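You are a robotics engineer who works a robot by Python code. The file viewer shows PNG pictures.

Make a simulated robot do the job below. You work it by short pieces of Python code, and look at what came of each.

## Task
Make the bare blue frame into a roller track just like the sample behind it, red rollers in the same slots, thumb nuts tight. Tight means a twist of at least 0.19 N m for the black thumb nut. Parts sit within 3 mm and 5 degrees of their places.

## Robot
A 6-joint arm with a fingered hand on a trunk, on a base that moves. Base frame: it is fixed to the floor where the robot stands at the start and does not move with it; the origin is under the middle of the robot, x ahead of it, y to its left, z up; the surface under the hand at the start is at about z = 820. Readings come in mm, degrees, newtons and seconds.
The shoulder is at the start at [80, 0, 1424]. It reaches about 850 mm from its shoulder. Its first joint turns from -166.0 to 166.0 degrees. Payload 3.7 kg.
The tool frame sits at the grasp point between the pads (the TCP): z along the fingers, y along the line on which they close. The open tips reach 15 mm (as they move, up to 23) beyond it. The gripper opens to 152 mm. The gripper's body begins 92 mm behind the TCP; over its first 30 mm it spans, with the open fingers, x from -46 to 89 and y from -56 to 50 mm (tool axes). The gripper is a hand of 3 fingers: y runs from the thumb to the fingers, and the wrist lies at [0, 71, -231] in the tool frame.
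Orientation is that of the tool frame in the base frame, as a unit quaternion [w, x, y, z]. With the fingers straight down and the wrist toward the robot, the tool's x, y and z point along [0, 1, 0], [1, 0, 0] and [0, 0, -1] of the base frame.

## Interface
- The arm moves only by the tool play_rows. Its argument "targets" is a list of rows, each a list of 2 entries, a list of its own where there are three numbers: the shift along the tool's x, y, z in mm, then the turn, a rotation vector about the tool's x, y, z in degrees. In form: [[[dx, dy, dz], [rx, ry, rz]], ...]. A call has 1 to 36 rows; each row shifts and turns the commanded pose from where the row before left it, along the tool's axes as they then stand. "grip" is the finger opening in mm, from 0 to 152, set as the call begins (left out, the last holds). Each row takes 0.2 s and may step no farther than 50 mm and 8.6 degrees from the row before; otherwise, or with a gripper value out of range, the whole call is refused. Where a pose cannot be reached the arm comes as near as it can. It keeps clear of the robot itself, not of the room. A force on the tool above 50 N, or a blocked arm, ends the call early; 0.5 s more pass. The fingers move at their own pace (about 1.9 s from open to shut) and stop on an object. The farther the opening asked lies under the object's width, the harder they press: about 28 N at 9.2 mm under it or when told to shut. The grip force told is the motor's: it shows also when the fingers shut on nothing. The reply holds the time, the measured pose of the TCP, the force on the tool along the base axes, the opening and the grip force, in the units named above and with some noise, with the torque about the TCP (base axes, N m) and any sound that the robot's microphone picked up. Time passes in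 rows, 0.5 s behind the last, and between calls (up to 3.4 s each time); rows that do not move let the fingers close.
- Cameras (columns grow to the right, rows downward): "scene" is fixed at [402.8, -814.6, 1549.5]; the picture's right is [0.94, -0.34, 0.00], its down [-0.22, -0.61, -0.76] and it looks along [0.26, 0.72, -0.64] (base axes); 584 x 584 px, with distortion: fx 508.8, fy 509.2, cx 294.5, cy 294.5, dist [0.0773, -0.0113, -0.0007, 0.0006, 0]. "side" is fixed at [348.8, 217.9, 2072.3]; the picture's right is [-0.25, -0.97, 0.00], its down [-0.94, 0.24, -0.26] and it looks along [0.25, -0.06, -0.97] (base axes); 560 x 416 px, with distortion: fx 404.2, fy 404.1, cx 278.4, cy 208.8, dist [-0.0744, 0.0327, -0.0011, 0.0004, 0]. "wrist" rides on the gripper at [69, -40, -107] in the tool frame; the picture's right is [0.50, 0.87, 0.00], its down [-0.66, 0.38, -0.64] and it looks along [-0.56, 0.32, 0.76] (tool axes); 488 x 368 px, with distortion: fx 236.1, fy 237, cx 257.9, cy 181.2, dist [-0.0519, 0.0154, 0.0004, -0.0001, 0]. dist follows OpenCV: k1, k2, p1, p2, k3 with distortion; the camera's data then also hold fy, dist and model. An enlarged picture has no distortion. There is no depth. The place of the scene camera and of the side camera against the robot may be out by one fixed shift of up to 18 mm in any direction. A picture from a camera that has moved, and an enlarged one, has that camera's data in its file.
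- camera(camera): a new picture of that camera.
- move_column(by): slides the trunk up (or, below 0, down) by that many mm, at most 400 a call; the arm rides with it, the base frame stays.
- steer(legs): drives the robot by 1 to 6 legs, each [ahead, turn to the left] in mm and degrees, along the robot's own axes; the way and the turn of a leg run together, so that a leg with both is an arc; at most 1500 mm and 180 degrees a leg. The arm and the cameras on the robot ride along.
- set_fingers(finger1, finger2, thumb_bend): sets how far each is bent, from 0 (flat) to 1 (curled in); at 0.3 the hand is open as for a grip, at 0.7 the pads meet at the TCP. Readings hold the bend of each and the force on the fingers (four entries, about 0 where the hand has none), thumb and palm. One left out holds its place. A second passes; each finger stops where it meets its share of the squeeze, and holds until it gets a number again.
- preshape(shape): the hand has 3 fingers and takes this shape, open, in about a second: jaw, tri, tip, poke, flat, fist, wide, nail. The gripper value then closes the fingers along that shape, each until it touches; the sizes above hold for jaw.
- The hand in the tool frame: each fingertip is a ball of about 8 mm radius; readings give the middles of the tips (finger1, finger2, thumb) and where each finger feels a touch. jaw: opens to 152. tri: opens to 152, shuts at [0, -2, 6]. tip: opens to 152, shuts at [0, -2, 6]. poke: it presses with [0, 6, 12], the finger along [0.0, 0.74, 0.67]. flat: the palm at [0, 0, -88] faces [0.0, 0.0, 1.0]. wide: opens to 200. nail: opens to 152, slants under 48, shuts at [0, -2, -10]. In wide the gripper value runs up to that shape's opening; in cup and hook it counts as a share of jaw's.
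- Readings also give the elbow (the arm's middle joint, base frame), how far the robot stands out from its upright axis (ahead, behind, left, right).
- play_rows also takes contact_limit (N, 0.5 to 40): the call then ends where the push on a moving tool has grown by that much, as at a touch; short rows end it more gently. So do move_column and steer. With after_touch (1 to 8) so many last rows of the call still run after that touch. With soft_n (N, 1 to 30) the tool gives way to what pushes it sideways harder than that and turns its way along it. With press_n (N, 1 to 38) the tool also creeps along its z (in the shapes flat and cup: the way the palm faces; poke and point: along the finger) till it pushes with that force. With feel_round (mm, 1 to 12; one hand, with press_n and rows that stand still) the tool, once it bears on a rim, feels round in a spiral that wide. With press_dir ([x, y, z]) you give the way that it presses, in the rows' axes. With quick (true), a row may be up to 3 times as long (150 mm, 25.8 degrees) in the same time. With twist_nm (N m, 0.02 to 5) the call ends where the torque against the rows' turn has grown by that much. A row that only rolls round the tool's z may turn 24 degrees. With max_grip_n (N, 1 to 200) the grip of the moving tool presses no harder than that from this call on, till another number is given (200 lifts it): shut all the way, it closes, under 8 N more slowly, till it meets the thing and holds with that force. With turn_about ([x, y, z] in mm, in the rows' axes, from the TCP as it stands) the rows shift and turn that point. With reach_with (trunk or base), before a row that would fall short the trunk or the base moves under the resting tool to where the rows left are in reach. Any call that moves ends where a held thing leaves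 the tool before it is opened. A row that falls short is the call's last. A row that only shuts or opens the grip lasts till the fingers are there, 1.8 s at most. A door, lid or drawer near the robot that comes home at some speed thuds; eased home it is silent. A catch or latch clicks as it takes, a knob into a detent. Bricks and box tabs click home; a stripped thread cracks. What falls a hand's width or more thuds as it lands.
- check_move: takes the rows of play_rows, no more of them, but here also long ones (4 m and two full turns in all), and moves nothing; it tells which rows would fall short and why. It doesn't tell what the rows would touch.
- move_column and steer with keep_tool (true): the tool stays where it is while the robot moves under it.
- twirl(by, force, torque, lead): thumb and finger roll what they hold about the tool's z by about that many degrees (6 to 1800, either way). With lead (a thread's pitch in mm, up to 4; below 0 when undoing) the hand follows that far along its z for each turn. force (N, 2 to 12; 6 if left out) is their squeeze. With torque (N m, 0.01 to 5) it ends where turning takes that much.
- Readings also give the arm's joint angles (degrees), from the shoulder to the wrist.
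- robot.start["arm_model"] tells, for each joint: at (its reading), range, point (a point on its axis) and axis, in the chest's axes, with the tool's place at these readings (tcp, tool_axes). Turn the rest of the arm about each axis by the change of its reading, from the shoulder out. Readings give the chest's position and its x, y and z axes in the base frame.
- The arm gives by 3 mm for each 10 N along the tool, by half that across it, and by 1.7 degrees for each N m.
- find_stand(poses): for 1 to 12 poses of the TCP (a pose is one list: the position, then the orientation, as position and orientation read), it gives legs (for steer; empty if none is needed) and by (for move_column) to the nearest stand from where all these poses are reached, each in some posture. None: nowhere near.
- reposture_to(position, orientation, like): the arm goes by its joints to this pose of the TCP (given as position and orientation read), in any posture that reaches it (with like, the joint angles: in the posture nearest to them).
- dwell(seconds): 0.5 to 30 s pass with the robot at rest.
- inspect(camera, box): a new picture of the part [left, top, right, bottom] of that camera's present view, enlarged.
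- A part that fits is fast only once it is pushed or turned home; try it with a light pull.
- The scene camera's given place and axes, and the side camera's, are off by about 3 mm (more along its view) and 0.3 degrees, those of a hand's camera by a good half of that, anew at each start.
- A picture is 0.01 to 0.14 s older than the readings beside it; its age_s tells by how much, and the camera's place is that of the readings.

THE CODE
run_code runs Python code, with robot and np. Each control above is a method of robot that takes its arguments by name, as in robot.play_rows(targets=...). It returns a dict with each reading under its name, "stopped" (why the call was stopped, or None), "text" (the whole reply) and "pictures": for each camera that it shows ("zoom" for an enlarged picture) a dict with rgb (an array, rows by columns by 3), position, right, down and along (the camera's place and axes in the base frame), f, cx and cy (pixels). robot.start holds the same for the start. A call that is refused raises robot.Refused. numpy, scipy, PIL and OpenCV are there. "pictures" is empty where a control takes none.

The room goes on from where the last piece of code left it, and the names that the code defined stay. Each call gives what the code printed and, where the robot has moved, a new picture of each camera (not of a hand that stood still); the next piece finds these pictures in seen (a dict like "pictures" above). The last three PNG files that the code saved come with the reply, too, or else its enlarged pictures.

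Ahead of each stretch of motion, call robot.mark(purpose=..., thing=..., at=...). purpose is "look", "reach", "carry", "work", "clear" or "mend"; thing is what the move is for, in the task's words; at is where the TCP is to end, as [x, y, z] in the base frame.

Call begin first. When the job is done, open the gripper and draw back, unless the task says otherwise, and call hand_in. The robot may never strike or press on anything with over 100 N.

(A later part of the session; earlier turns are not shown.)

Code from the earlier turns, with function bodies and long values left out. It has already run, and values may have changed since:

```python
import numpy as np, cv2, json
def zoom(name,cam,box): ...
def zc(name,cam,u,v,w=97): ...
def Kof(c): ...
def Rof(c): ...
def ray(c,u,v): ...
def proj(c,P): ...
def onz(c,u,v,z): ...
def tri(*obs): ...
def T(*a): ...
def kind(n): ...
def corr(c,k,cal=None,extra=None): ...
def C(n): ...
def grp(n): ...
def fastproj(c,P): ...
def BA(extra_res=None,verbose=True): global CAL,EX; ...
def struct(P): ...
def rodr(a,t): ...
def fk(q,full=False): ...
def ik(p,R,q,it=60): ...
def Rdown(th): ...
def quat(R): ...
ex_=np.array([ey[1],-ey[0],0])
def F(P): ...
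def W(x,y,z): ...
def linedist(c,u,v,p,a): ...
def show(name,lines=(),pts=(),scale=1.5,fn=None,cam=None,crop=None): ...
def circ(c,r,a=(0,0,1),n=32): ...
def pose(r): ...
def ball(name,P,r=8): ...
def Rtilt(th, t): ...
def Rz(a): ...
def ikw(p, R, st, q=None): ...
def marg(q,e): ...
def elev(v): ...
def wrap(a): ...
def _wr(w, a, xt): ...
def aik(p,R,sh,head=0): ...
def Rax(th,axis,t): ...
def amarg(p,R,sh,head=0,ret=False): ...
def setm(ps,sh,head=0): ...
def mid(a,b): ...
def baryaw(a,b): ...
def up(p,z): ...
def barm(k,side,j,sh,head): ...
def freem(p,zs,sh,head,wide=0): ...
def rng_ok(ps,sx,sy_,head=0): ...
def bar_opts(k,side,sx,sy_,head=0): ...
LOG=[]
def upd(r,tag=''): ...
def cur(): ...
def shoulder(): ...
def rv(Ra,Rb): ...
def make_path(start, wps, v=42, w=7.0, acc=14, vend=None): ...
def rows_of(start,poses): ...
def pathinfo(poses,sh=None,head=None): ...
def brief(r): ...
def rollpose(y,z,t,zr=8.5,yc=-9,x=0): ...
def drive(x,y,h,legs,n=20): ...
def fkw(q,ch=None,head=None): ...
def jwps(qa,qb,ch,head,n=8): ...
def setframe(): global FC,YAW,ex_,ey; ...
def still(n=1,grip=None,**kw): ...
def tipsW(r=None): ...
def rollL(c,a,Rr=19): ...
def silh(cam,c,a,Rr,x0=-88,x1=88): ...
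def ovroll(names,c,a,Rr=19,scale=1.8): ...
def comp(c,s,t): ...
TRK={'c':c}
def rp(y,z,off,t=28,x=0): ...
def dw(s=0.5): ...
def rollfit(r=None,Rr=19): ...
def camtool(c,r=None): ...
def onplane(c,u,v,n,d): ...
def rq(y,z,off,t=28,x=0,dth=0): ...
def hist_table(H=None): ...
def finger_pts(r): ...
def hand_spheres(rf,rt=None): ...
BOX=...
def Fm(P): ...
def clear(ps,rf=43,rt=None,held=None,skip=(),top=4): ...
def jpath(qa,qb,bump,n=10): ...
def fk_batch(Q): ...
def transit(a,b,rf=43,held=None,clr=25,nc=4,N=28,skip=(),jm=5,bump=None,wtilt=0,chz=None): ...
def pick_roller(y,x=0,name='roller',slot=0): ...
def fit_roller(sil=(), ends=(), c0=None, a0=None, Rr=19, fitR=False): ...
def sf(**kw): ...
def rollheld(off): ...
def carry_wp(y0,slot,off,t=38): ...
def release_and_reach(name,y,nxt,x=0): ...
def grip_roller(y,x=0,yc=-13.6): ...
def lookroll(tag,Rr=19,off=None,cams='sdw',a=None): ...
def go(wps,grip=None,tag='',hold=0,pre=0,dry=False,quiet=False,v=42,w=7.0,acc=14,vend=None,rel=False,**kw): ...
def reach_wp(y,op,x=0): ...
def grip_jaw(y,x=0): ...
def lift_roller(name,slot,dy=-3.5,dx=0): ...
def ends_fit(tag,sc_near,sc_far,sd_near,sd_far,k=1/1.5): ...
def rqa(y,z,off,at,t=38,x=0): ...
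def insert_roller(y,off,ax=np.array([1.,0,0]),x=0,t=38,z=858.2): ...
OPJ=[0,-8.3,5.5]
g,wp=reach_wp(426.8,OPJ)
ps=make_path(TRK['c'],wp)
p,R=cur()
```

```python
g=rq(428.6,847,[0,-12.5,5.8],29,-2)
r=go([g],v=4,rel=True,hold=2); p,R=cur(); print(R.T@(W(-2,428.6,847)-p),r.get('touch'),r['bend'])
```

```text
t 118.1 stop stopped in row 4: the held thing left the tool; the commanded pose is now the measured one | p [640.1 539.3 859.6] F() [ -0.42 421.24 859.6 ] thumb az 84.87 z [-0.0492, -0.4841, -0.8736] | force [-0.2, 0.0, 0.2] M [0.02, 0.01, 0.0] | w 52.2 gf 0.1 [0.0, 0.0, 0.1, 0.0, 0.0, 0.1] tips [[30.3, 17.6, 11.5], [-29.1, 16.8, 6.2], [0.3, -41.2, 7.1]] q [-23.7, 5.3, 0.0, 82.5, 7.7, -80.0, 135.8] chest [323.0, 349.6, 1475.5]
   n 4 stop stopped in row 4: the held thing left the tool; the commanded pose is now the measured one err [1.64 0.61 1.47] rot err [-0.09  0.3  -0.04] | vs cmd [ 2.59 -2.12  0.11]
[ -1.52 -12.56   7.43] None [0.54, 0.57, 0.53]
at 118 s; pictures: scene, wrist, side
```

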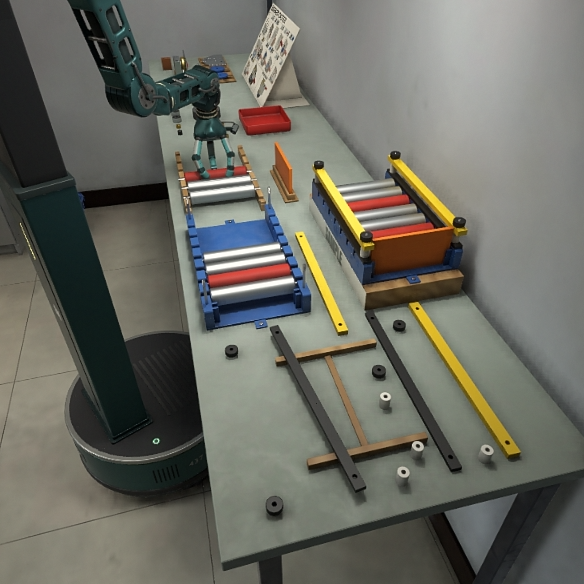

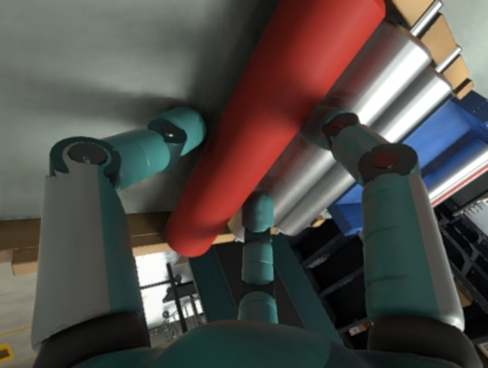

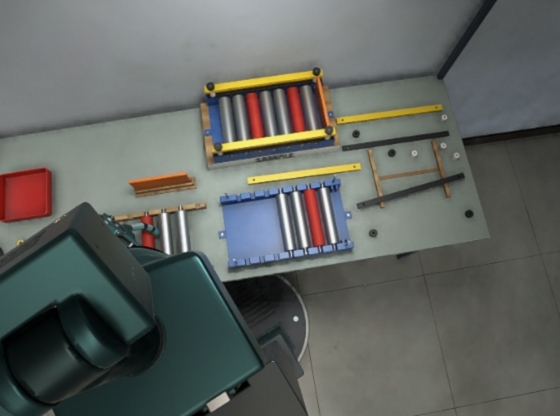

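```python
r=sf(finger1=0.59,finger2=0.59)
```

```text
t 119.3 stop None | p [640.1 538.9 859.6] F() [ -0.38 420.84 859.6 ] thumb az 84.87 z [-0.0492, -0.4841, -0.8736] | force [-0.5, -0.6, 0.3] M [-0.01, -0.03, 0.02] | w 47.0 gf 0.4 [0.2, 0.1, 0.0, 0.0, 0.0, 0.0] tips [[26.1, 15.6, 7.0], [-26.5, 13.9, 6.1], [0.3, -41.2, 7.1]] q [-23.6, 5.3, 0.0, 82.5, 7.7, -80.0, 135.8] chest [322.8, 349.4, 1475.5]
   touch None bend [0.58, 0.59, 0.53]
at 119 s; pictures: scene, wrist, side
```

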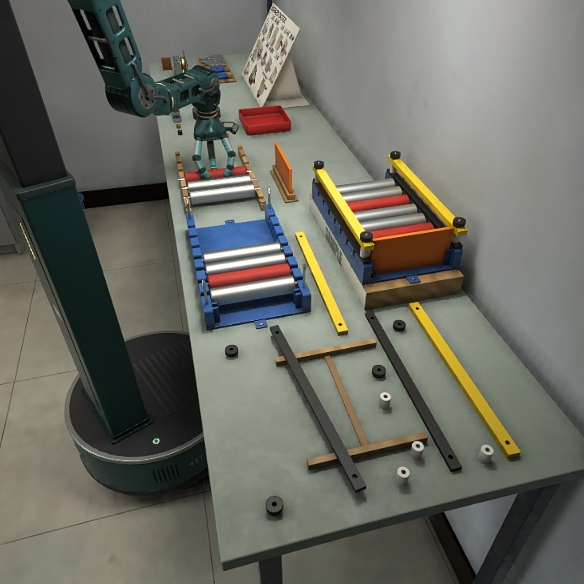

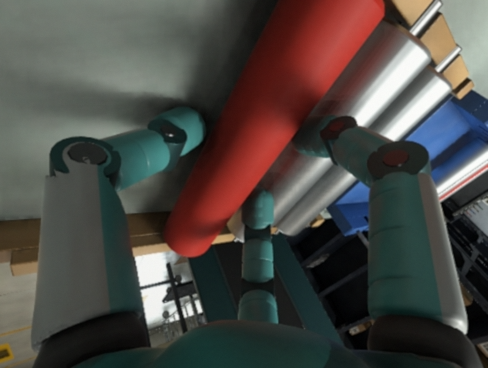

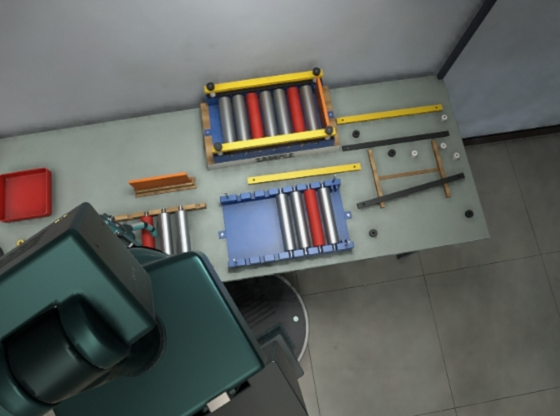

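```python
r=sf(thumb_bend=0.68)
r=still(10,grip=0,max_grip_n=16); print('   ',r.get('touch'))
for i in range(4):
    if r['finger_force']>14: break
    r=dw(0.6)
```

```text
t 120.4 stop None | p [640.  541.4 859.4] F() [ -0.71 423.32 859.4 ] thumb az 84.84 z [-0.0472, -0.4825, -0.8746] | force [0.8, 2.6, 2.3] M [0.06, 0.05, -0.06] | w 41.5 gf 6.4 [3.1, 3.5, 0.1, 0.1, 7.2, 0.0] tips [[26.6, 14.4, 4.8], [-26.5, 13.9, 6.1], [0.0, -35.1, 13.0]] q [-23.7, 5.4, 0.0, 82.6, 7.8, -80.1, 135.9] chest [322.7, 349.9, 1475.5]
   touch [[26.2, 9.7, 6.5], [-26.0, 9.1, 7.9], [0.4, -28.8, 13.1]] bend [0.59, 0.59, 0.63]
t 122.9 stop None | p [639.  537.9 859.7] F() [ -1.39 419.75 859.7 ] thumb az 84.87 z [-0.0492, -0.4858, -0.8727] | force [1.2, -2.2, 4.4] M [-0.03, 0.09, 0.01] | w 32.3 gf 11.1 [3.4, 8.2, 0.0, 0.0, 9.3, 0.0] tips [[25.8, 15.3, 7.6], [-24.6, 14.6, 8.6], [-0.2, -35.2, 9.3]] q [-23.6, 5.4, 0.0, 82.5, 7.7, -80.3, 135.8] chest [322.8, 349.3, 1475.0]
    [[26.2, 9.2, 8.9], [-24.9, 9.4, 10.0], [0.2, -29.5, 10.0]]
t 123.5 stop None | p [639.  537.8 859.3] F() [ -1.38 419.65 859.3 ] thumb az 84.87 z [-0.0492, -0.4841, -0.8736] | force [-0.3, -2.4, 2.5] M [-0.01, 0.04, -0.03] | w 35.3 gf 16.0 [12.1, 15.6, 0.0, 0.1, 25.1, 0.0] tips [[22.9, 13.2, 6.1], [-23.0, 13.5, 6.8], [-0.2, -35.2, 9.3]] q [-23.6, 5.3, 0.0, 82.5, 7.7, -80.2, 135.8] chest [322.7, 349.2, 1475.0]
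   touch [[23.2, 7.8, 7.1], [-23.3, 7.8, 8.0], [-0.1, -29.4, 9.3]] bend [0.61, 0.6, 0.59] mean [-0.09, -1.94, 2.04]
at 123 s; pictures: scene, wrist, side
```

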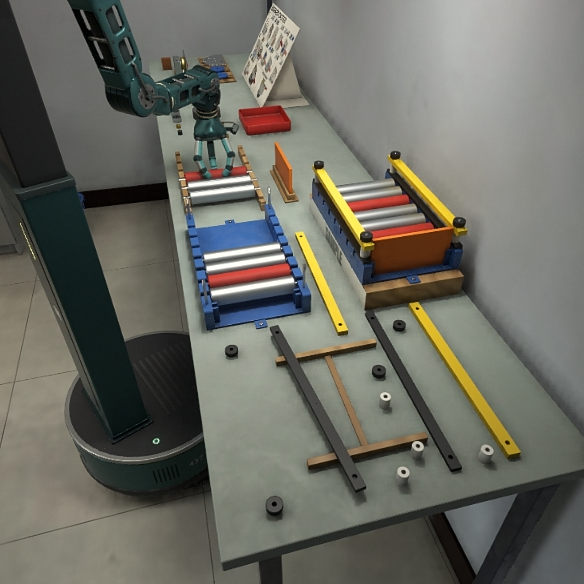

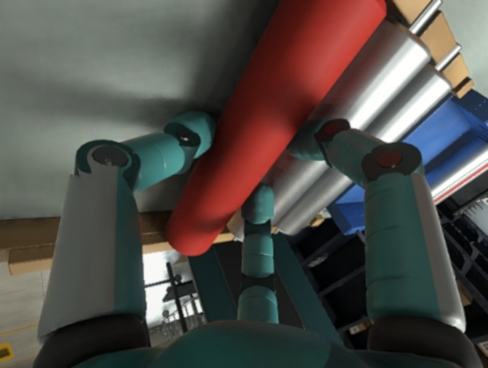

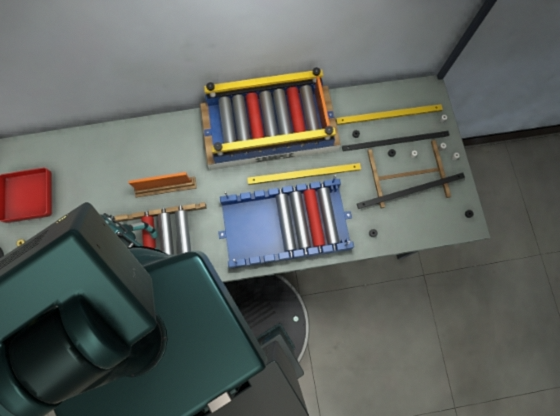

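```python
lift_roller('second red roller',44,dy=-1.5,dx=1.5)
OFF=[-0.5,rollfit()[0],rollfit()[1]-1.5]; lookroll('h15',18.6,cams='sw')
```

```text
t 124.6 stop None | p [641.1 538.3 884.5] F() [  0.67 420.34 884.5 ] thumb az 84.84 z [-0.0472, -0.4825, -0.8746] | force [0.0, -0.2, -2.3] M [-0.03, 0.02, 0.01] | w 35.1 gf 15.8 [11.1, 13.2, 0.0, 0.1, 25.3, 0.0] tips [[22.1, 12.9, 5.7], [-22.3, 12.9, 6.5], [-0.2, -35.2, 9.3]] q [-23.2, 4.8, 0.0, 89.1, 7.7, -86.1, 136.2] chest [323.4, 349.2, 1475.2]
   n 5 stop None err [-0.36  0.63 -2.1 ] rot err [ 0.11 -0.12  0.03] | vs cmd [-0.36  0.63 -2.1 ]
    [[21.9, 6.7, 7.3], [-21.9, 7.5, 8.1], [0.0, -30.3, 8.4]] [-11.15   7.7 ] None
roller at [  0.13 427.08 873.67] ends [101.13 427.05 873.36] [-100.87  427.11  873.99]
at 125 s; pictures: scene, wrist, side, ov_sc_h15.png, ov_wh15_a.png
```

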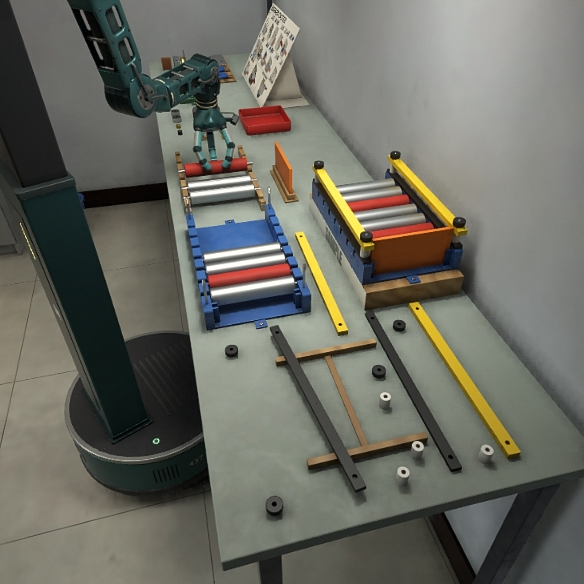

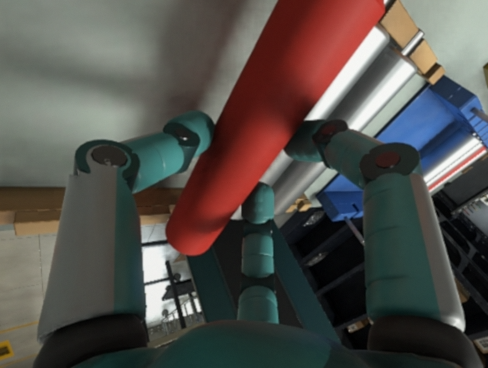

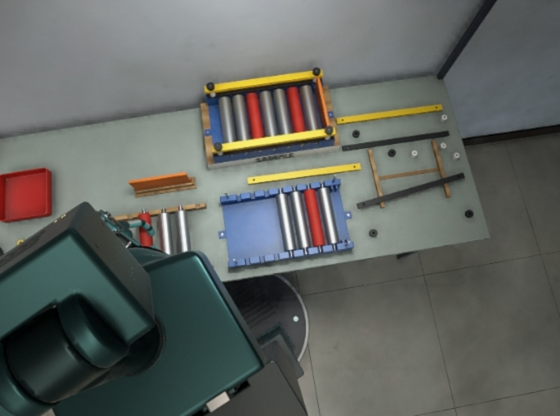

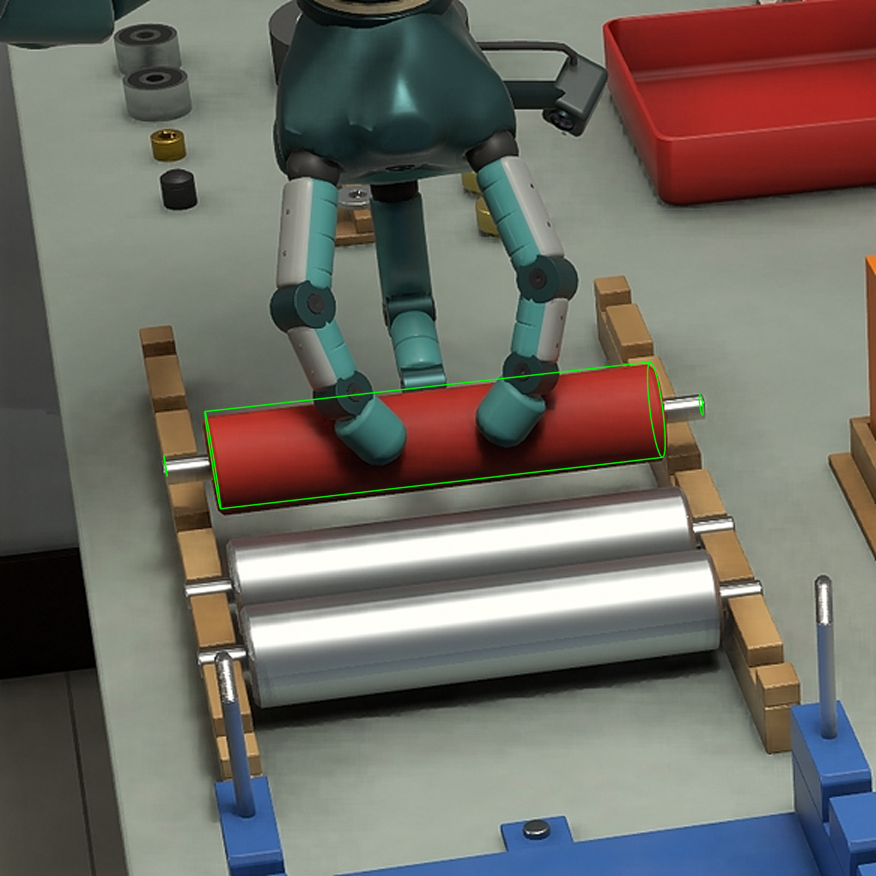

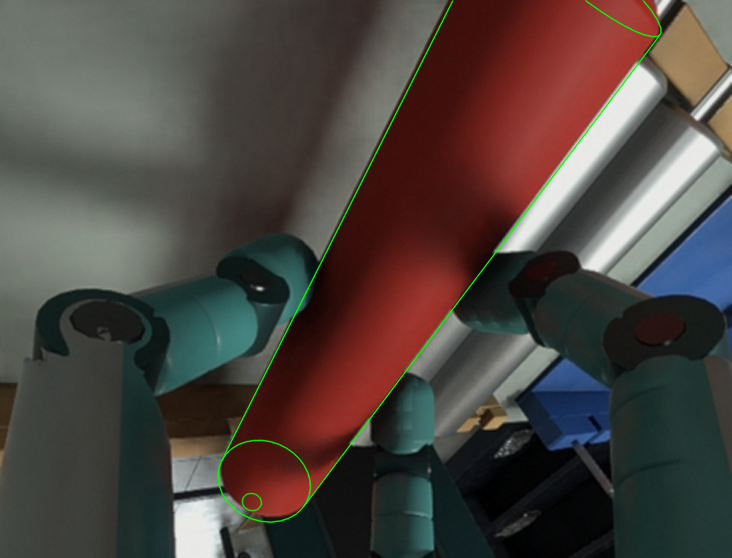

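```python
OFF=[0.8,-11.2,7.2]
TRK['c']=(cur()[0]+[0,0.5,0.8],TRK['c'][1])
wp=carry_wp(427,44,OFF); ps=make_path(TRK['c'],wp,v=36,acc=10); print(pathinfo(ps),clear(ps+[rq(44,857,OFF,38)],25,36,rollheld(OFF),skip=('rack','wallN','wallF')))
r=go(wp,v=36,acc=10,hold=1); print(r.get('touch'),rollfit())
lookroll('h16',cams='sd')
```

```text
n=16 margin 4.1 at row 9 q=[  25.  -11.    0.  122.    6. -111.   90.] maxstep 8 [('studC', (8.1, 16, 37)), ('table', (12.7, 16, 35)), ('studD', (14.0, 9, 46)), ('plate', (72.9, 0, 49))]
t 128.1 stop None | p [604.1 160.4 896.1] F() [ -1.67  40.64 896.1 ] thumb az 84.56 z [-0.0532, -0.6132, -0.7882] | force [-0.4, -0.1, -2.5] M [0.01, -0.01, 0.02] | w 35.1 gf 15.7 [11.2, 13.5, 0.0, 0.0, 26.0, 0.0] tips [[20.7, 12.1, 4.8], [-20.5, 11.7, 7.2], [-0.4, -36.4, 8.5]] q [48.8, -8.8, 0.0, 104.0, 1.9, -95.8, 64.4] chest [323.1, 348.9, 1475.2]
   n 17 stop None err [-0.77  1.1  -0.47] rot err [-0.01 -0.23 -0.02] | vs cmd [-0.77  1.1  -0.47]
[[21.2, 6.9, 6.1], [-20.9, 7.1, 7.9], [-0.4, -30.9, 9.1]] [-12.25   7.25]
roller at [ -0.82  45.03 883.54] ends [100.18  45.   883.95] [-101.82   45.06  883.13]
at 128 s; pictures: scene, wrist, side, ov_sc_h16.png, ov_sd_h16.png
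```

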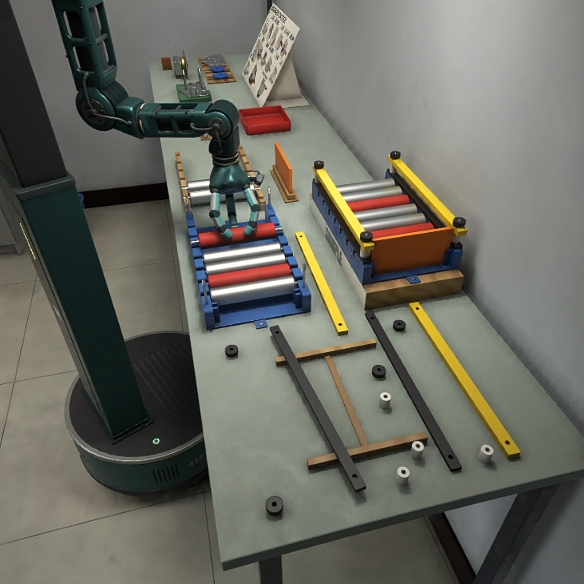

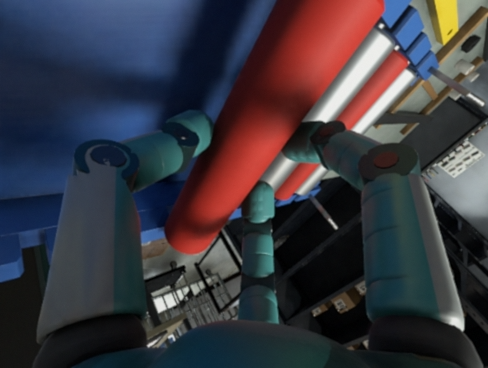

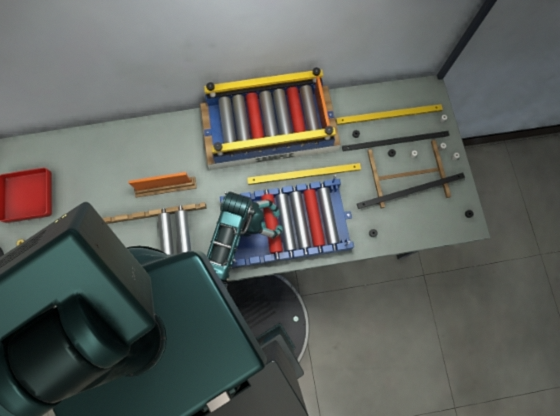

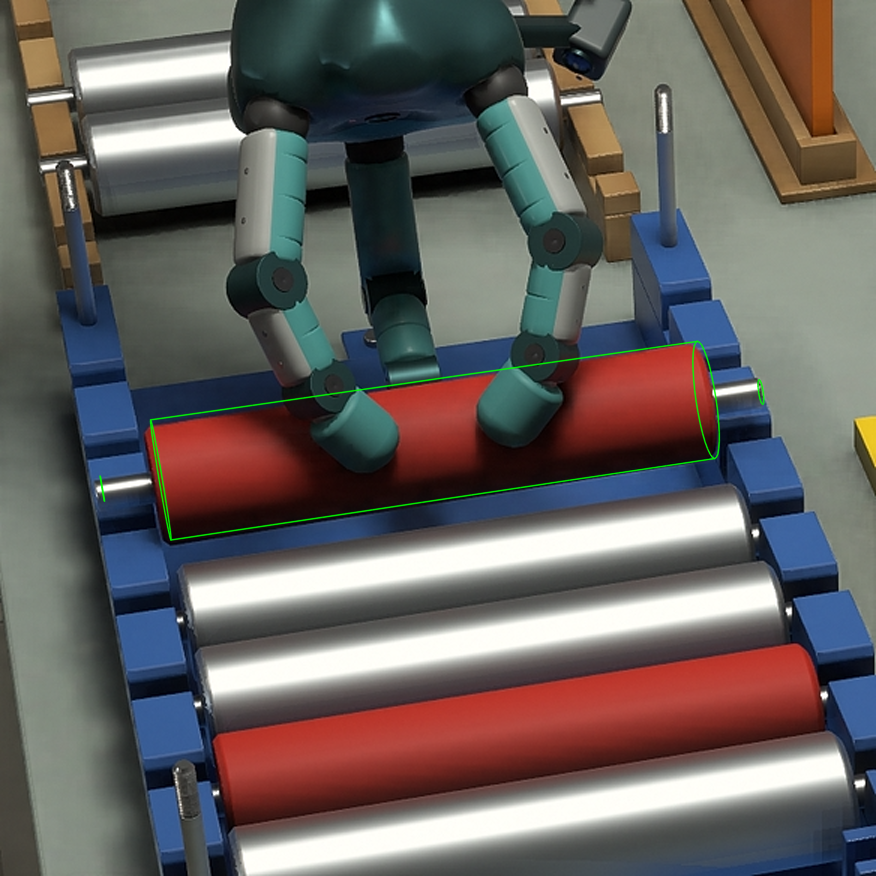

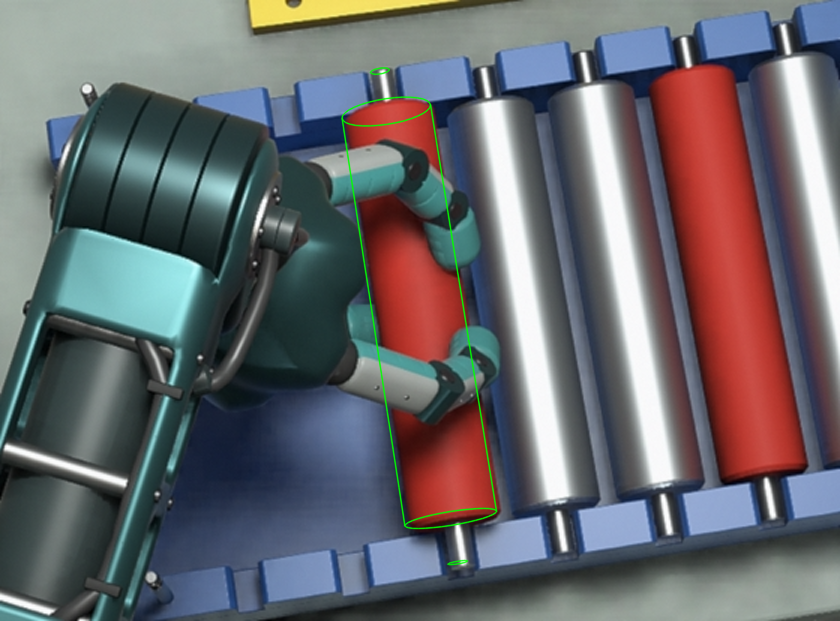

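```python
OFF=[-0.3,-11.2,7.5]
insert_roller(44,OFF,x=-0.3,z=859); lookroll('h17',cams='d')
```

```text
t 129.5 stop stopped in row 4: the force on the tool changed by as much as was asked; the commanded pose now lies on the row's line, as far along as the tool got | p [607.5 159.2 884.2] F() [  1.83  39.75 884.2 ] thumb az 84.38 z [-0.052, -0.6132, -0.7882] | force [0.1, 1.0, -1.7] M [0.01, -0.01, -0.05] | w 35.8 gf 16.1 [11.1, 13.2, 0.1, 0.1, 26.9, 0.1] tips [[20.5, 11.2, 5.7], [-19.4, 10.7, 5.8], [-0.4, -36.4, 8.5]] q [48.8, -8.0, 0.0, 100.5, 2.1, -92.9, 64.4] chest [323.3, 348.9, 1475.2]
   n 5 stop stopped in row 4: the force on the tool changed by as much as was asked; the commanded pose now lies on the row's line, as far along as the tool got err [ 1.81 -0.21 12.39] rot err [-0.01 -0.38 -0.09] | vs cmd [ 1.04  0.9  11.93]
[102.61  43.81 872.06] [-99.38  44.12 870.73]
roller at [  1.62  43.96 871.39] ends [102.61  43.81 872.06] [-99.38  44.12 870.73]
at 130 s; pictures: scene, wrist, side, ov_sd_h17.png
```

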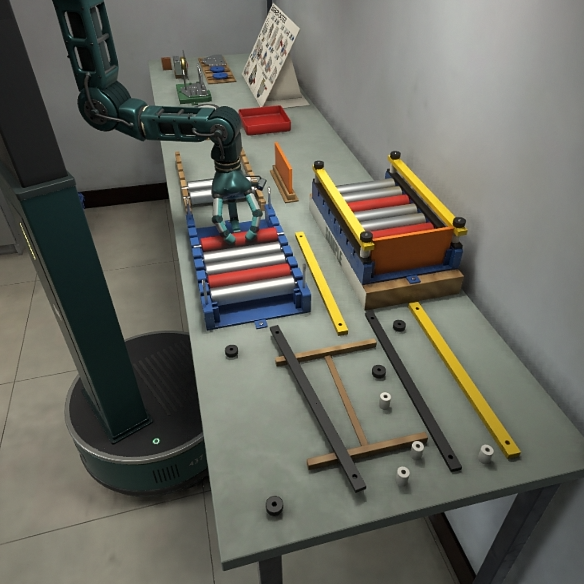

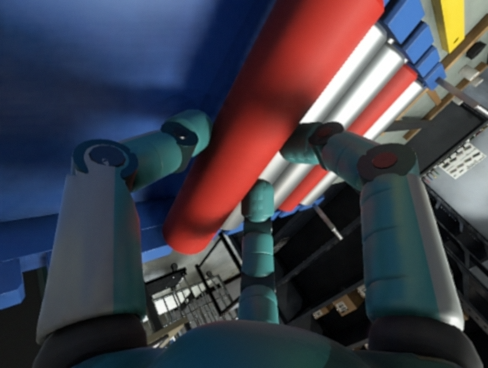

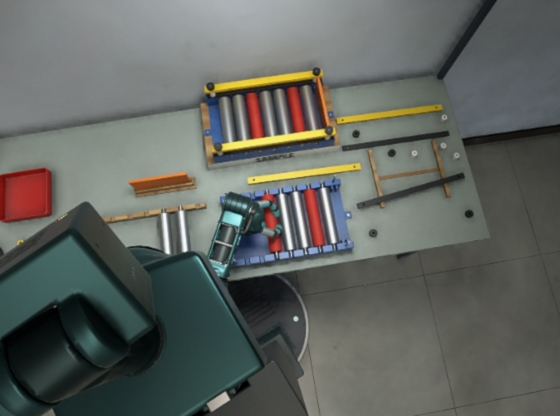

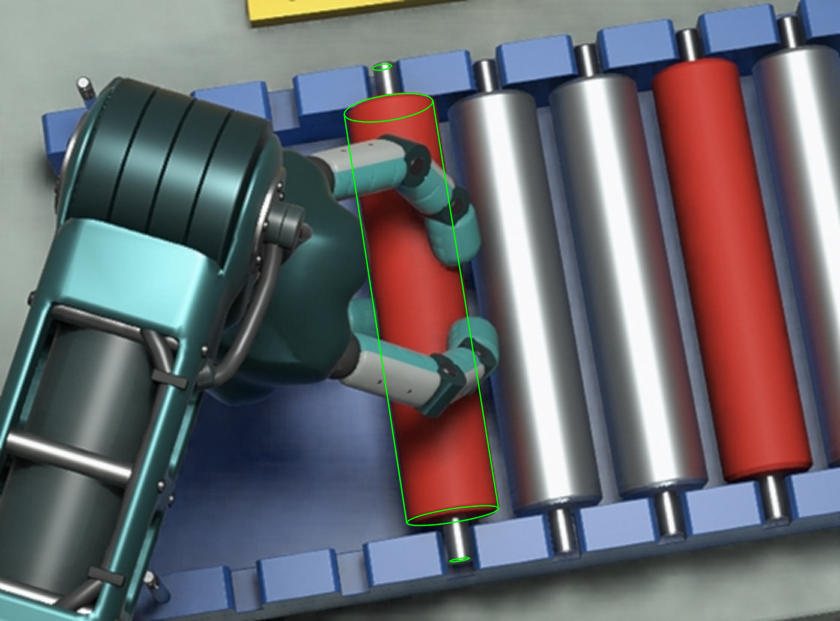

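```python
OFF=[-0.3,-11.7,7.5]
r=go([rq(44.8,868,OFF,38,0.3)+(2,),rq(44.8,859,OFF,38,0.3)],v=5,contact_limit=6,rel=True,hold=1); p,R=cur(); print(F(p+R@OFF)); lookroll('h17',cams='d')
```

```text
t 130.6 stop None | p [604.7 158.8 872. ] F() [ -0.93  39.1  872.  ] thumb az 84.90 z [-0.0599, -0.6093, -0.7907] | force [-0.5, 0.9, 0.0] M [0.06, 0.03, 0.05] | w 36.2 gf 16.1 [11.2, 15.1, 0.0, 0.0, 27.1, 0.1] tips [[19.3, 10.9, 5.0], [-19.4, 10.7, 5.8], [-0.4, -36.4, 8.5]] q [48.8, -7.8, 0.0, 97.8, 1.9, -91.1, 64.2] chest [323.8, 348.6, 1476.6]
   n 4 stop None err [-1.62 -0.96 -0.11] rot err [ 0.27  0.23 -0.06] | vs cmd [-1.62 -0.96 -0.11]
[ -1.28  43.76 858.91]
roller at [ -1.28  43.76 858.91] ends [ 99.72  43.66 858.47] [-102.28   43.86  859.35]
at 131 s; pictures: scene, wrist, side, ov_sd_h17.png
```

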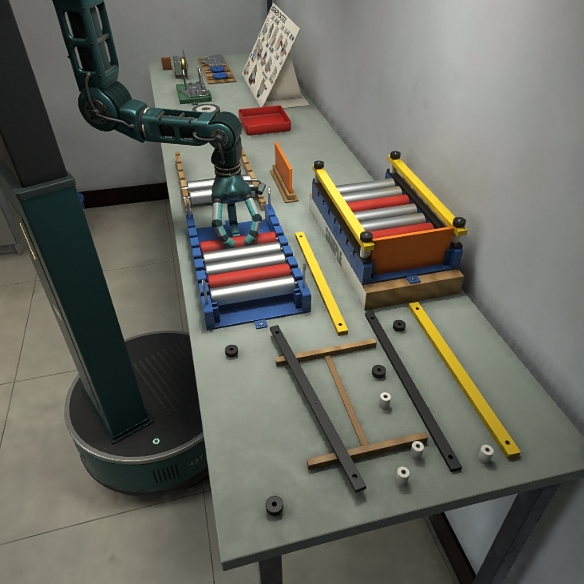

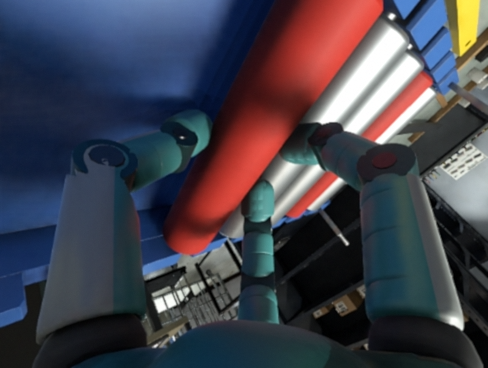

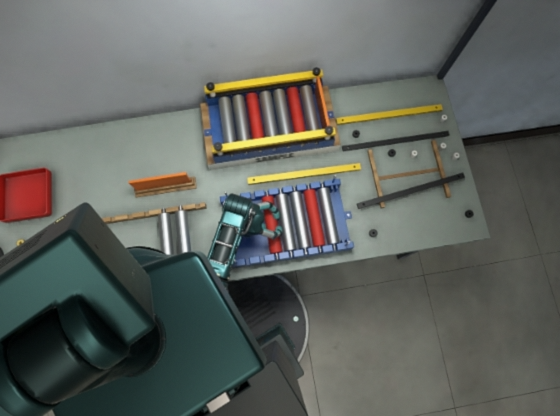

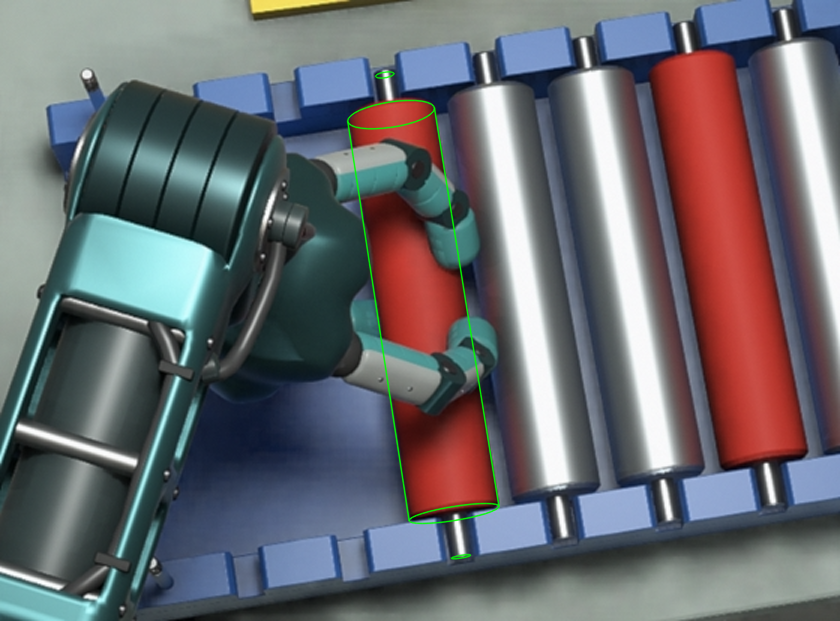

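```python
OPJ=[0,-8.8,5.8]
g,wp=reach_wp(373.0,OPJ); ps=make_path(TRK['c'],wp); BOX['rack']=([-110,240,820],[110,392,867]); print(pathinfo(ps),clear(ps[:-3],42,skip=('table',)))
robot.mark(purpose='reach',thing='next steel roller',at=g[0].round().tolist())
r=go(wp,grip=68,pre=1,hold=1); zoom('w9_a','wrist',[100,0,420,241]); ovroll(['w9_a'],W(0,373,847),ex_,19,scale=1.5)
```

```text
n=13 margin 12.4 at row 3 q=[  31.  -12.    0.  114.    5. -103.   83.] maxstep 9 [('studC', (6.4, 0, 37)), ('rack', (23.9, 5, 35)), ('studD', (45.1, 4, 19)), ('wallF', (46.0, 0, 8))]
t 134.6 stop None | p [634.7 494.8 876.7] F() [ -1.73 376.43 876.7 ] thumb az 84.81 z [-0.0537, -0.4876, -0.8714] | force [0.2, -0.1, 0.3] M [0.0, -0.01, -0.02] | w 68.4 gf 0.0 [0.0, 0.0, 0.0, 0.1, 0.0, 0.1] tips [[36.7, 20.0, 5.5], [-37.1, 20.4, 5.5], [0.0, -42.7, 5.4]] q [-17.7, -0.2, 0.0, 93.2, 8.4, -86.3, 130.7] chest [324.1, 348.5, 1476.6]
   n 15 stop None err [-2.03 -3.15 -0.63] rot err [-0.33  0.5  -0.22] | vs cmd [-2.03 -3.15 -0.63]
at 135 s; pictures: scene, wrist, side, ov_w9_a.png
```

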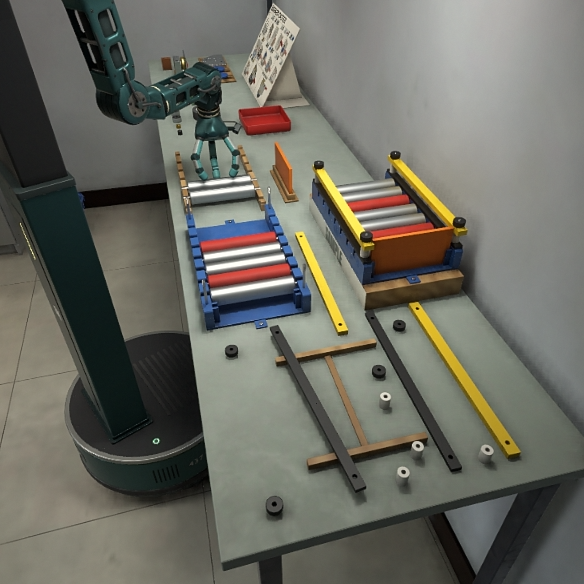

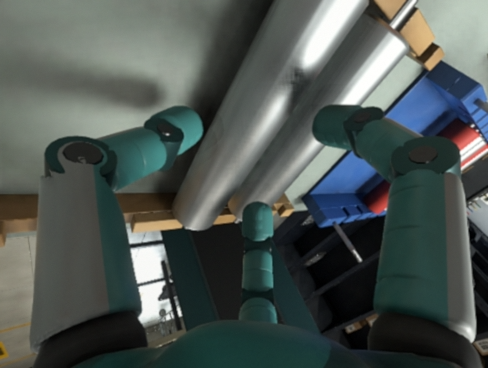

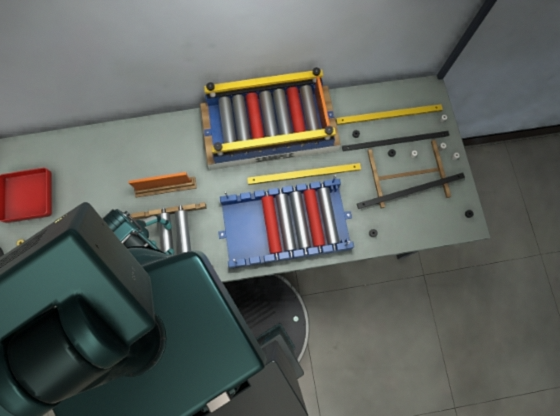

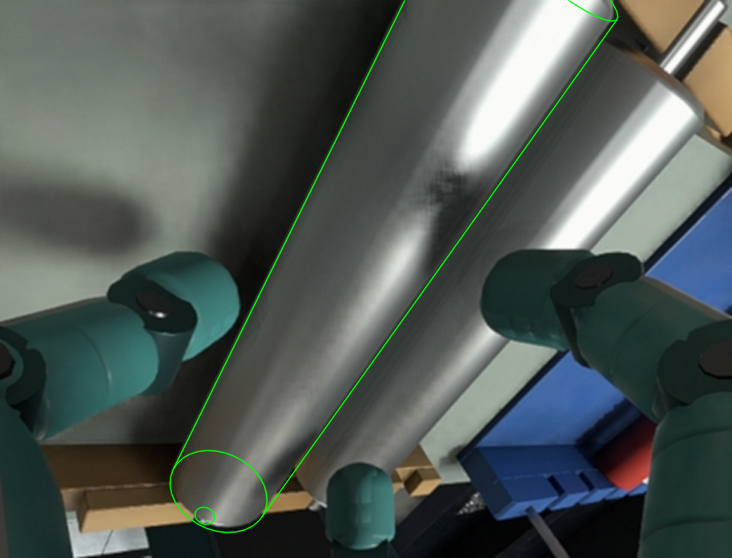

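```python
def grip_jaw(y,x=0,k=0.7):
    g=rq(y,847,OPJ,29,x)
    r=go([g],v=8,contact_limit=5,rel=k,hold=1); p,R=cur(); it=R.T@(W(x,y,847)-p); print('   roller in tool',it)
    if it[2]>8.5 or abs(it[1]-OPJ[1])>2.6: print('CHECK'); return None
    r=still(6,grip=0,max_grip_n=18); print('   ',r.get('touch'))
    for i in range(2):
        if r['finger_force']>16: break
        r=dw(0.6)
    return it
it=grip_jaw(373.0,x=0.8,k=0.8)
```

```text
t 136.0 stop None | p [636.9 486.4 857.4] F() [  1.22 368.27 857.4 ] thumb az 85.36 z [-0.045, -0.4789, -0.8767] | force [0.1, 0.0, 0.6] M [0.0, -0.01, -0.05] | w 68.4 gf 0.1 [0.0, 0.0, 0.0, 0.0, 0.0, 0.0] tips [[36.7, 20.0, 5.5], [-37.1, 20.4, 5.5], [0.0, -42.7, 5.4]] q [-16.2, -0.7, 0.0, 89.4, 9.0, -81.9, 128.1] chest [324.1, 348.3, 1476.6]
   n 4 stop None err [0.44 0.11 1.06] rot err [0.27 0.28 0.43] | vs cmd [-1.19 -2.4   0.56]
   roller in tool [-0.33 -9.15  6.84]
t 138.1 stop None | p [638.1 486.3 856.6] F() [  2.43 368.28 856.6 ] thumb az 85.04 z [-0.0421, -0.479, -0.8768] | force [1.1, -2.9, 4.5] M [-0.01, -0.08, 0.01] | w 47.9 gf 0.1 [4.9, 0.0, 0.1, 0.0, 1.6, 0.1] tips [[25.8, 15.1, 7.9], [-30.5, 17.3, 5.9], [0.3, -36.4, 6.7]] q [-16.2, -0.8, 0.0, 89.6, 8.7, -81.8, 128.2] chest [323.3, 348.2, 1476.6]
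    [[26.4, 9.3, 8.1], None, [0.3, -29.5, 7.3]]
t 138.7 stop None | p [637.1 485.  857. ] F() [  1.55 366.89 857.  ] thumb az 84.91 z [-0.0426, -0.4789, -0.8768] | force [2.5, -3.4, 3.2] M [-0.02, -0.08, -0.06] | w 45.3 gf 0.1 [6.3, 0.0, 0.1, 0.1, 2.0, 0.0] tips [[24.3, 13.8, 8.6], [-30.5, 17.3, 5.9], [0.3, -36.4, 6.7]] q [-16.2, -0.8, 0.0, 89.6, 8.7, -81.8, 128.2] chest [323.5, 347.9, 1476.6]
   touch [[24.5, 8.1, 9.3], None, [0.7, -30.0, 6.9]] bend [0.59, 0.56, 0.56] mean [1.9, -2.29, 3.75]
t 139.3 stop None | p [637.1 485.6 857.4] F() [  1.5  367.49 857.4 ] thumb az 84.91 z [-0.0427, -0.4806, -0.8759] | force [1.6, -4.4, 4.3] M [-0.02, -0.13, -0.11] | w 42.9 gf 0.1 [8.6, 0.0, 0.1, 0.0, 2.6, 0.0] tips [[22.2, 13.0, 11.3], [-30.5, 17.3, 5.9], [0.1, -37.1, 6.6]] q [-16.1, -0.8, 0.0, 89.6, 8.6, -81.8, 128.2] chest [324.1, 347.1, 1475.6]
   touch [[22.2, 8.1, 9.9], None, [0.5, -29.7, 7.0]] bend [0.59, 0.56, 0.56] mean [2.17, -3.4, 3.82]
at 139 s; pictures: scene, wrist, side
```

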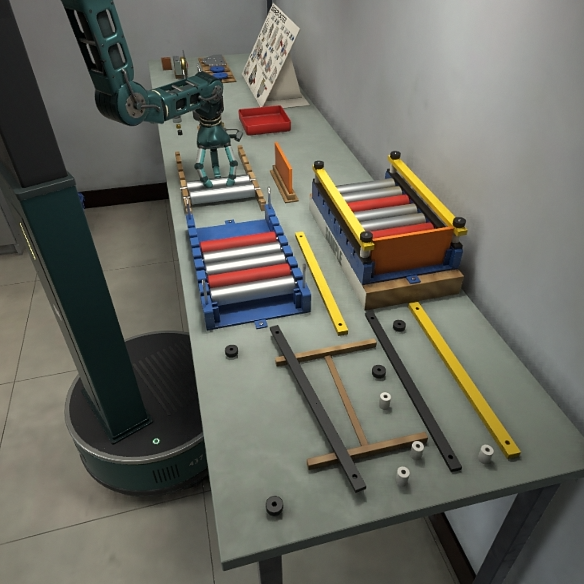

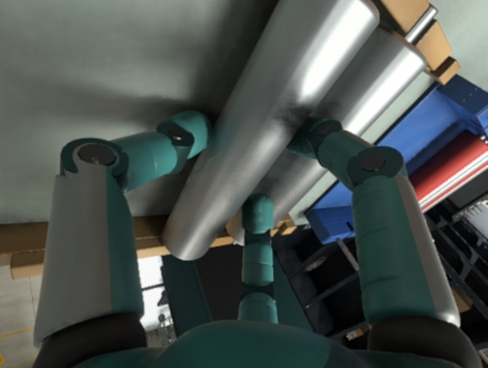

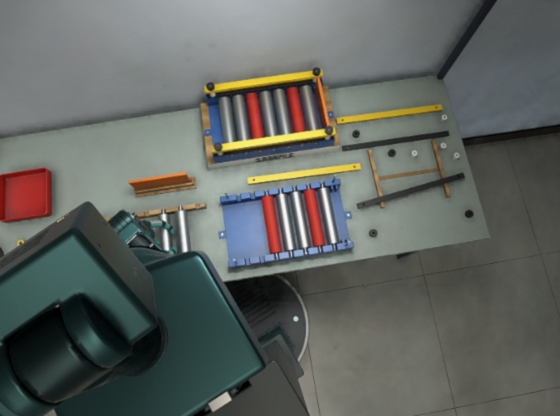

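```python
robot.mark(purpose='mend',thing='steel roller',at=cur()[0].round().tolist())
c=TRK['c']; r=go([(c[0]+c[1]@[0,2.2,0.5],c[1])],grip=64,pre=1,v=4,hold=1)
zoom('w9_a','wrist',[100,0,420,241]); ovroll(['w9_a'],W(-1,373.5,847),ex_,19,scale=1.5); p,R=cur(); print(R.T@(W(-1,373.5,847)-p))
```

```text
t 141.1 stop None | p [634.4 485.5 856.5] F() [ -1.18 367.14 856.5 ] thumb az 84.91 z [-0.0427, -0.4806, -0.8759] | force [0.5, 0.7, -0.4] M [0.02, -0.01, -0.01] | w 63.6 gf 0.2 [0.1, 0.1, 0.1, 0.0, 0.1, 0.0] tips [[35.3, 20.3, 6.1], [-33.8, 20.1, 6.4], [0.1, -39.9, 6.2]] q [-16.0, -1.1, 0.0, 89.6, 8.7, -81.4, 128.0] chest [323.5, 348.9, 1475.7]
   n 3 stop None err [-3.49 -1.14 -0.96] rot err [-0.12  0.38 -0.02] | vs cmd [-3.49 -1.14 -0.96]
[  0.2  -10.15   5.25]
at 141 s; pictures: scene, wrist, side, ov_w9_a.png
```

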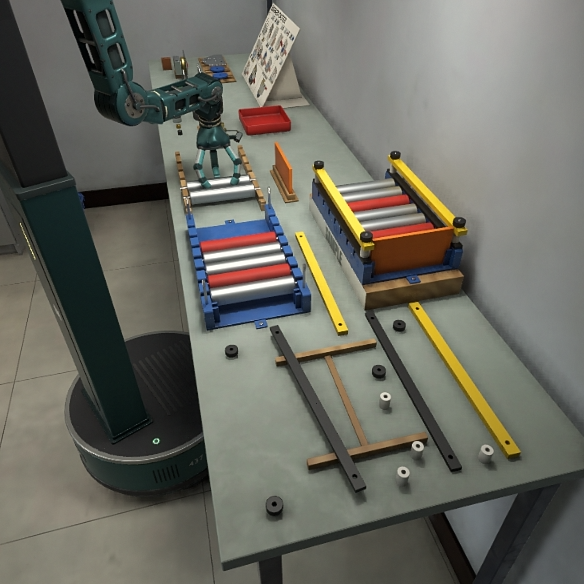

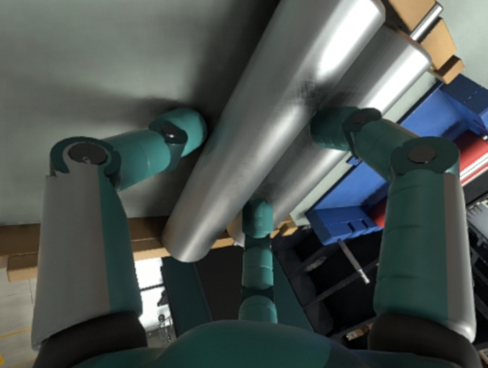

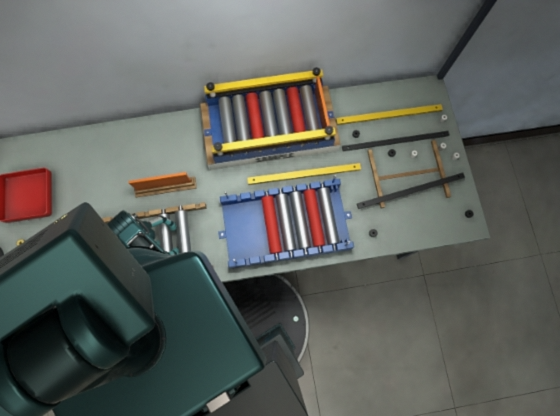

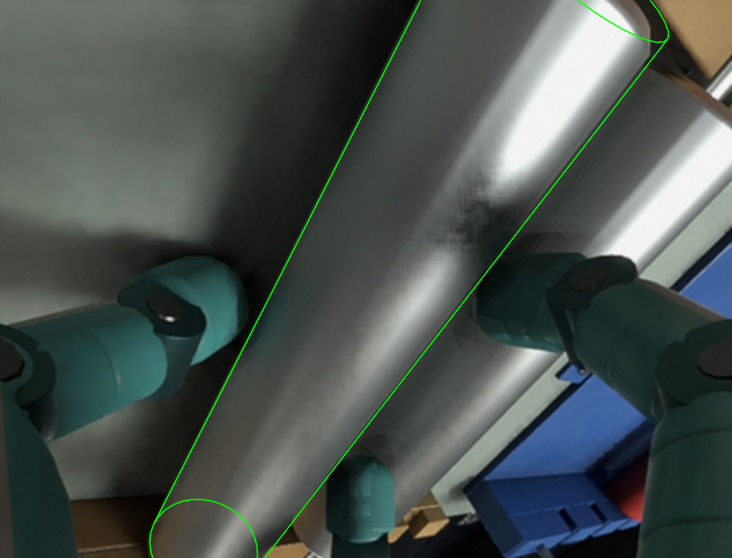

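```python
def thumb_first(bf,bt=0.69,f=16):
    r=sf(finger1=bf,finger2=bf,thumb_bend=bt)
    if r['finger forces'][4]<4: r=dw(0.5)
    if r['finger forces'][4]<4: print('CHECK thumb'); return r
    r=still(10,grip=0,max_grip_n=f); print('   ',r.get('touch'))
    for i in range(3):
        if r['finger_force']>f-2: break
        r=dw(0.6)
    return r
r=thumb_first(0.577)
```

```text
t 142.3 stop None | p [637.  485.6 856.3] F() [  1.4  367.48 856.3 ] thumb az 84.75 z [-0.0412, -0.479, -0.8769] | force [0.0, 2.1, 3.0] M [0.08, 0.01, -0.01] | w 42.1 gf 9.2 [4.8, 4.3, 0.0, 0.0, 9.7, 0.1] tips [[28.8, 17.3, 6.5], [-28.9, 15.7, 5.7], [0.0, -31.7, 12.9]] q [-16.0, -1.1, 0.0, 89.8, 8.8, -81.5, 128.1] chest [323.3, 348.9, 1475.8]
   touch [[28.9, 10.3, 7.0], [-28.5, 9.7, 6.8], [0.1, -27.9, 12.6]] bend [0.57, 0.57, 0.65]
t 144.7 stop None | p [637.1 485.5 856.5] F() [  1.5  367.39 856.5 ] thumb az 84.75 z [-0.0412, -0.479, -0.8769] | force [0.2, 0.7, 1.2] M [-0.01, -0.04, 0.0] | w 27.6 gf 16.4 [17.9, 16.7, 0.0, 0.0, 34.2, 0.0] tips [[27.3, 16.2, 6.5], [-26.6, 16.0, 5.8], [0.4, -30.5, 12.1]] q [-16.0, -1.2, 0.0, 89.7, 8.7, -81.4, 128.0] chest [323.5, 348.7, 1475.7]
    [[27.4, 12.2, 6.7], [-27.3, 11.0, 7.4], [0.2, -27.1, 12.3]]
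at 145 s; pictures: scene, wrist, side
```

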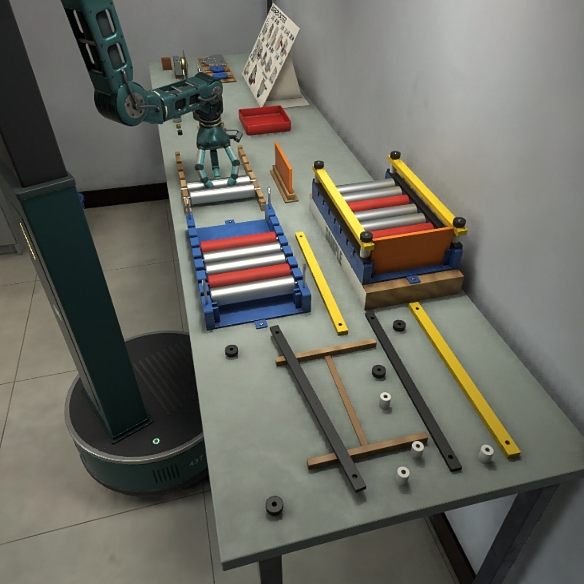

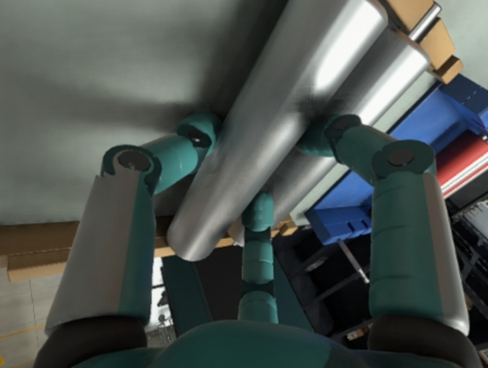

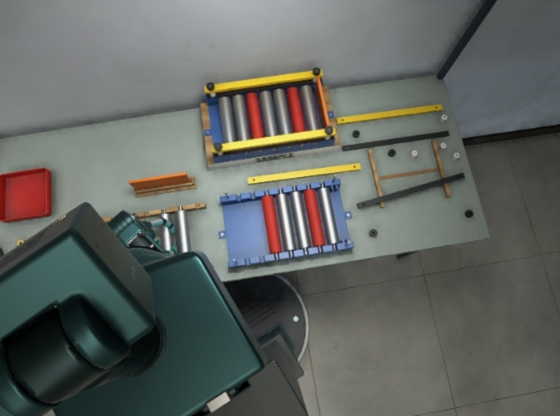

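```python
rl=[l for _,l in LOG if abs(l['time_s']-128.1)<0.05][0]; ct=camtool(C('sc_h16'),rl)
for u,v in[(632,8),(600,78),(553,62)]: print([onplane(ct,u/1.5,v/1.5,np.array([0,1.,0]),yy).round(1) for yy in(-35,-50)])
lift_roller('steel roller',88,dy=0,dx=0.5)
OFF=[-1.5,rollfit()[0],6.5]; lookroll('h18',cams='sw')
```

```text
[array([  89.9,  -35. , -124.6]), array([  92.4,  -50. , -127.4])]
[array([  75.6,  -35. , -103.4]), array([  78. ,  -50. , -105.9])]
[array([  61.1,  -35. , -110.4]), array([  63.4,  -50. , -113.1])]
t 146.1 stop None | p [635.6 486.1 883.2] F() [ -0.04 367.85 883.2 ] thumb az 84.87 z [-0.0409, -0.4829, -0.8747] | force [-0.3, 0.4, -0.8] M [0.01, 0.01, 0.02] | w 27.0 gf 15.4 [17.1, 16.3, 0.0, 0.0, 34.5, 0.1] tips [[27.3, 16.2, 6.5], [-26.6, 16.0, 5.8], [0.4, -30.5, 12.1]] q [-16.2, -1.4, 0.0, 95.9, 8.6, -87.4, 129.1] chest [323.7, 348.8, 1475.7]
   n 5 stop None err [-2.79 -0.5  -1.26] rot err [-0.26  0.27  0.01] | vs cmd [-2.79 -0.5  -1.26]
    [[26.7, 10.6, 6.6], [-26.6, 9.7, 6.3], [0.3, -26.7, 11.9]] [-7.2   9.12] None
roller at [ -1.53 371.   874.02] ends [ 99.47 371.31 874.24] [-102.53  370.68  873.8 ]
at 146 s; pictures: scene, wrist, side, ov_sc_h18.png, ov_wh18_a.png
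```

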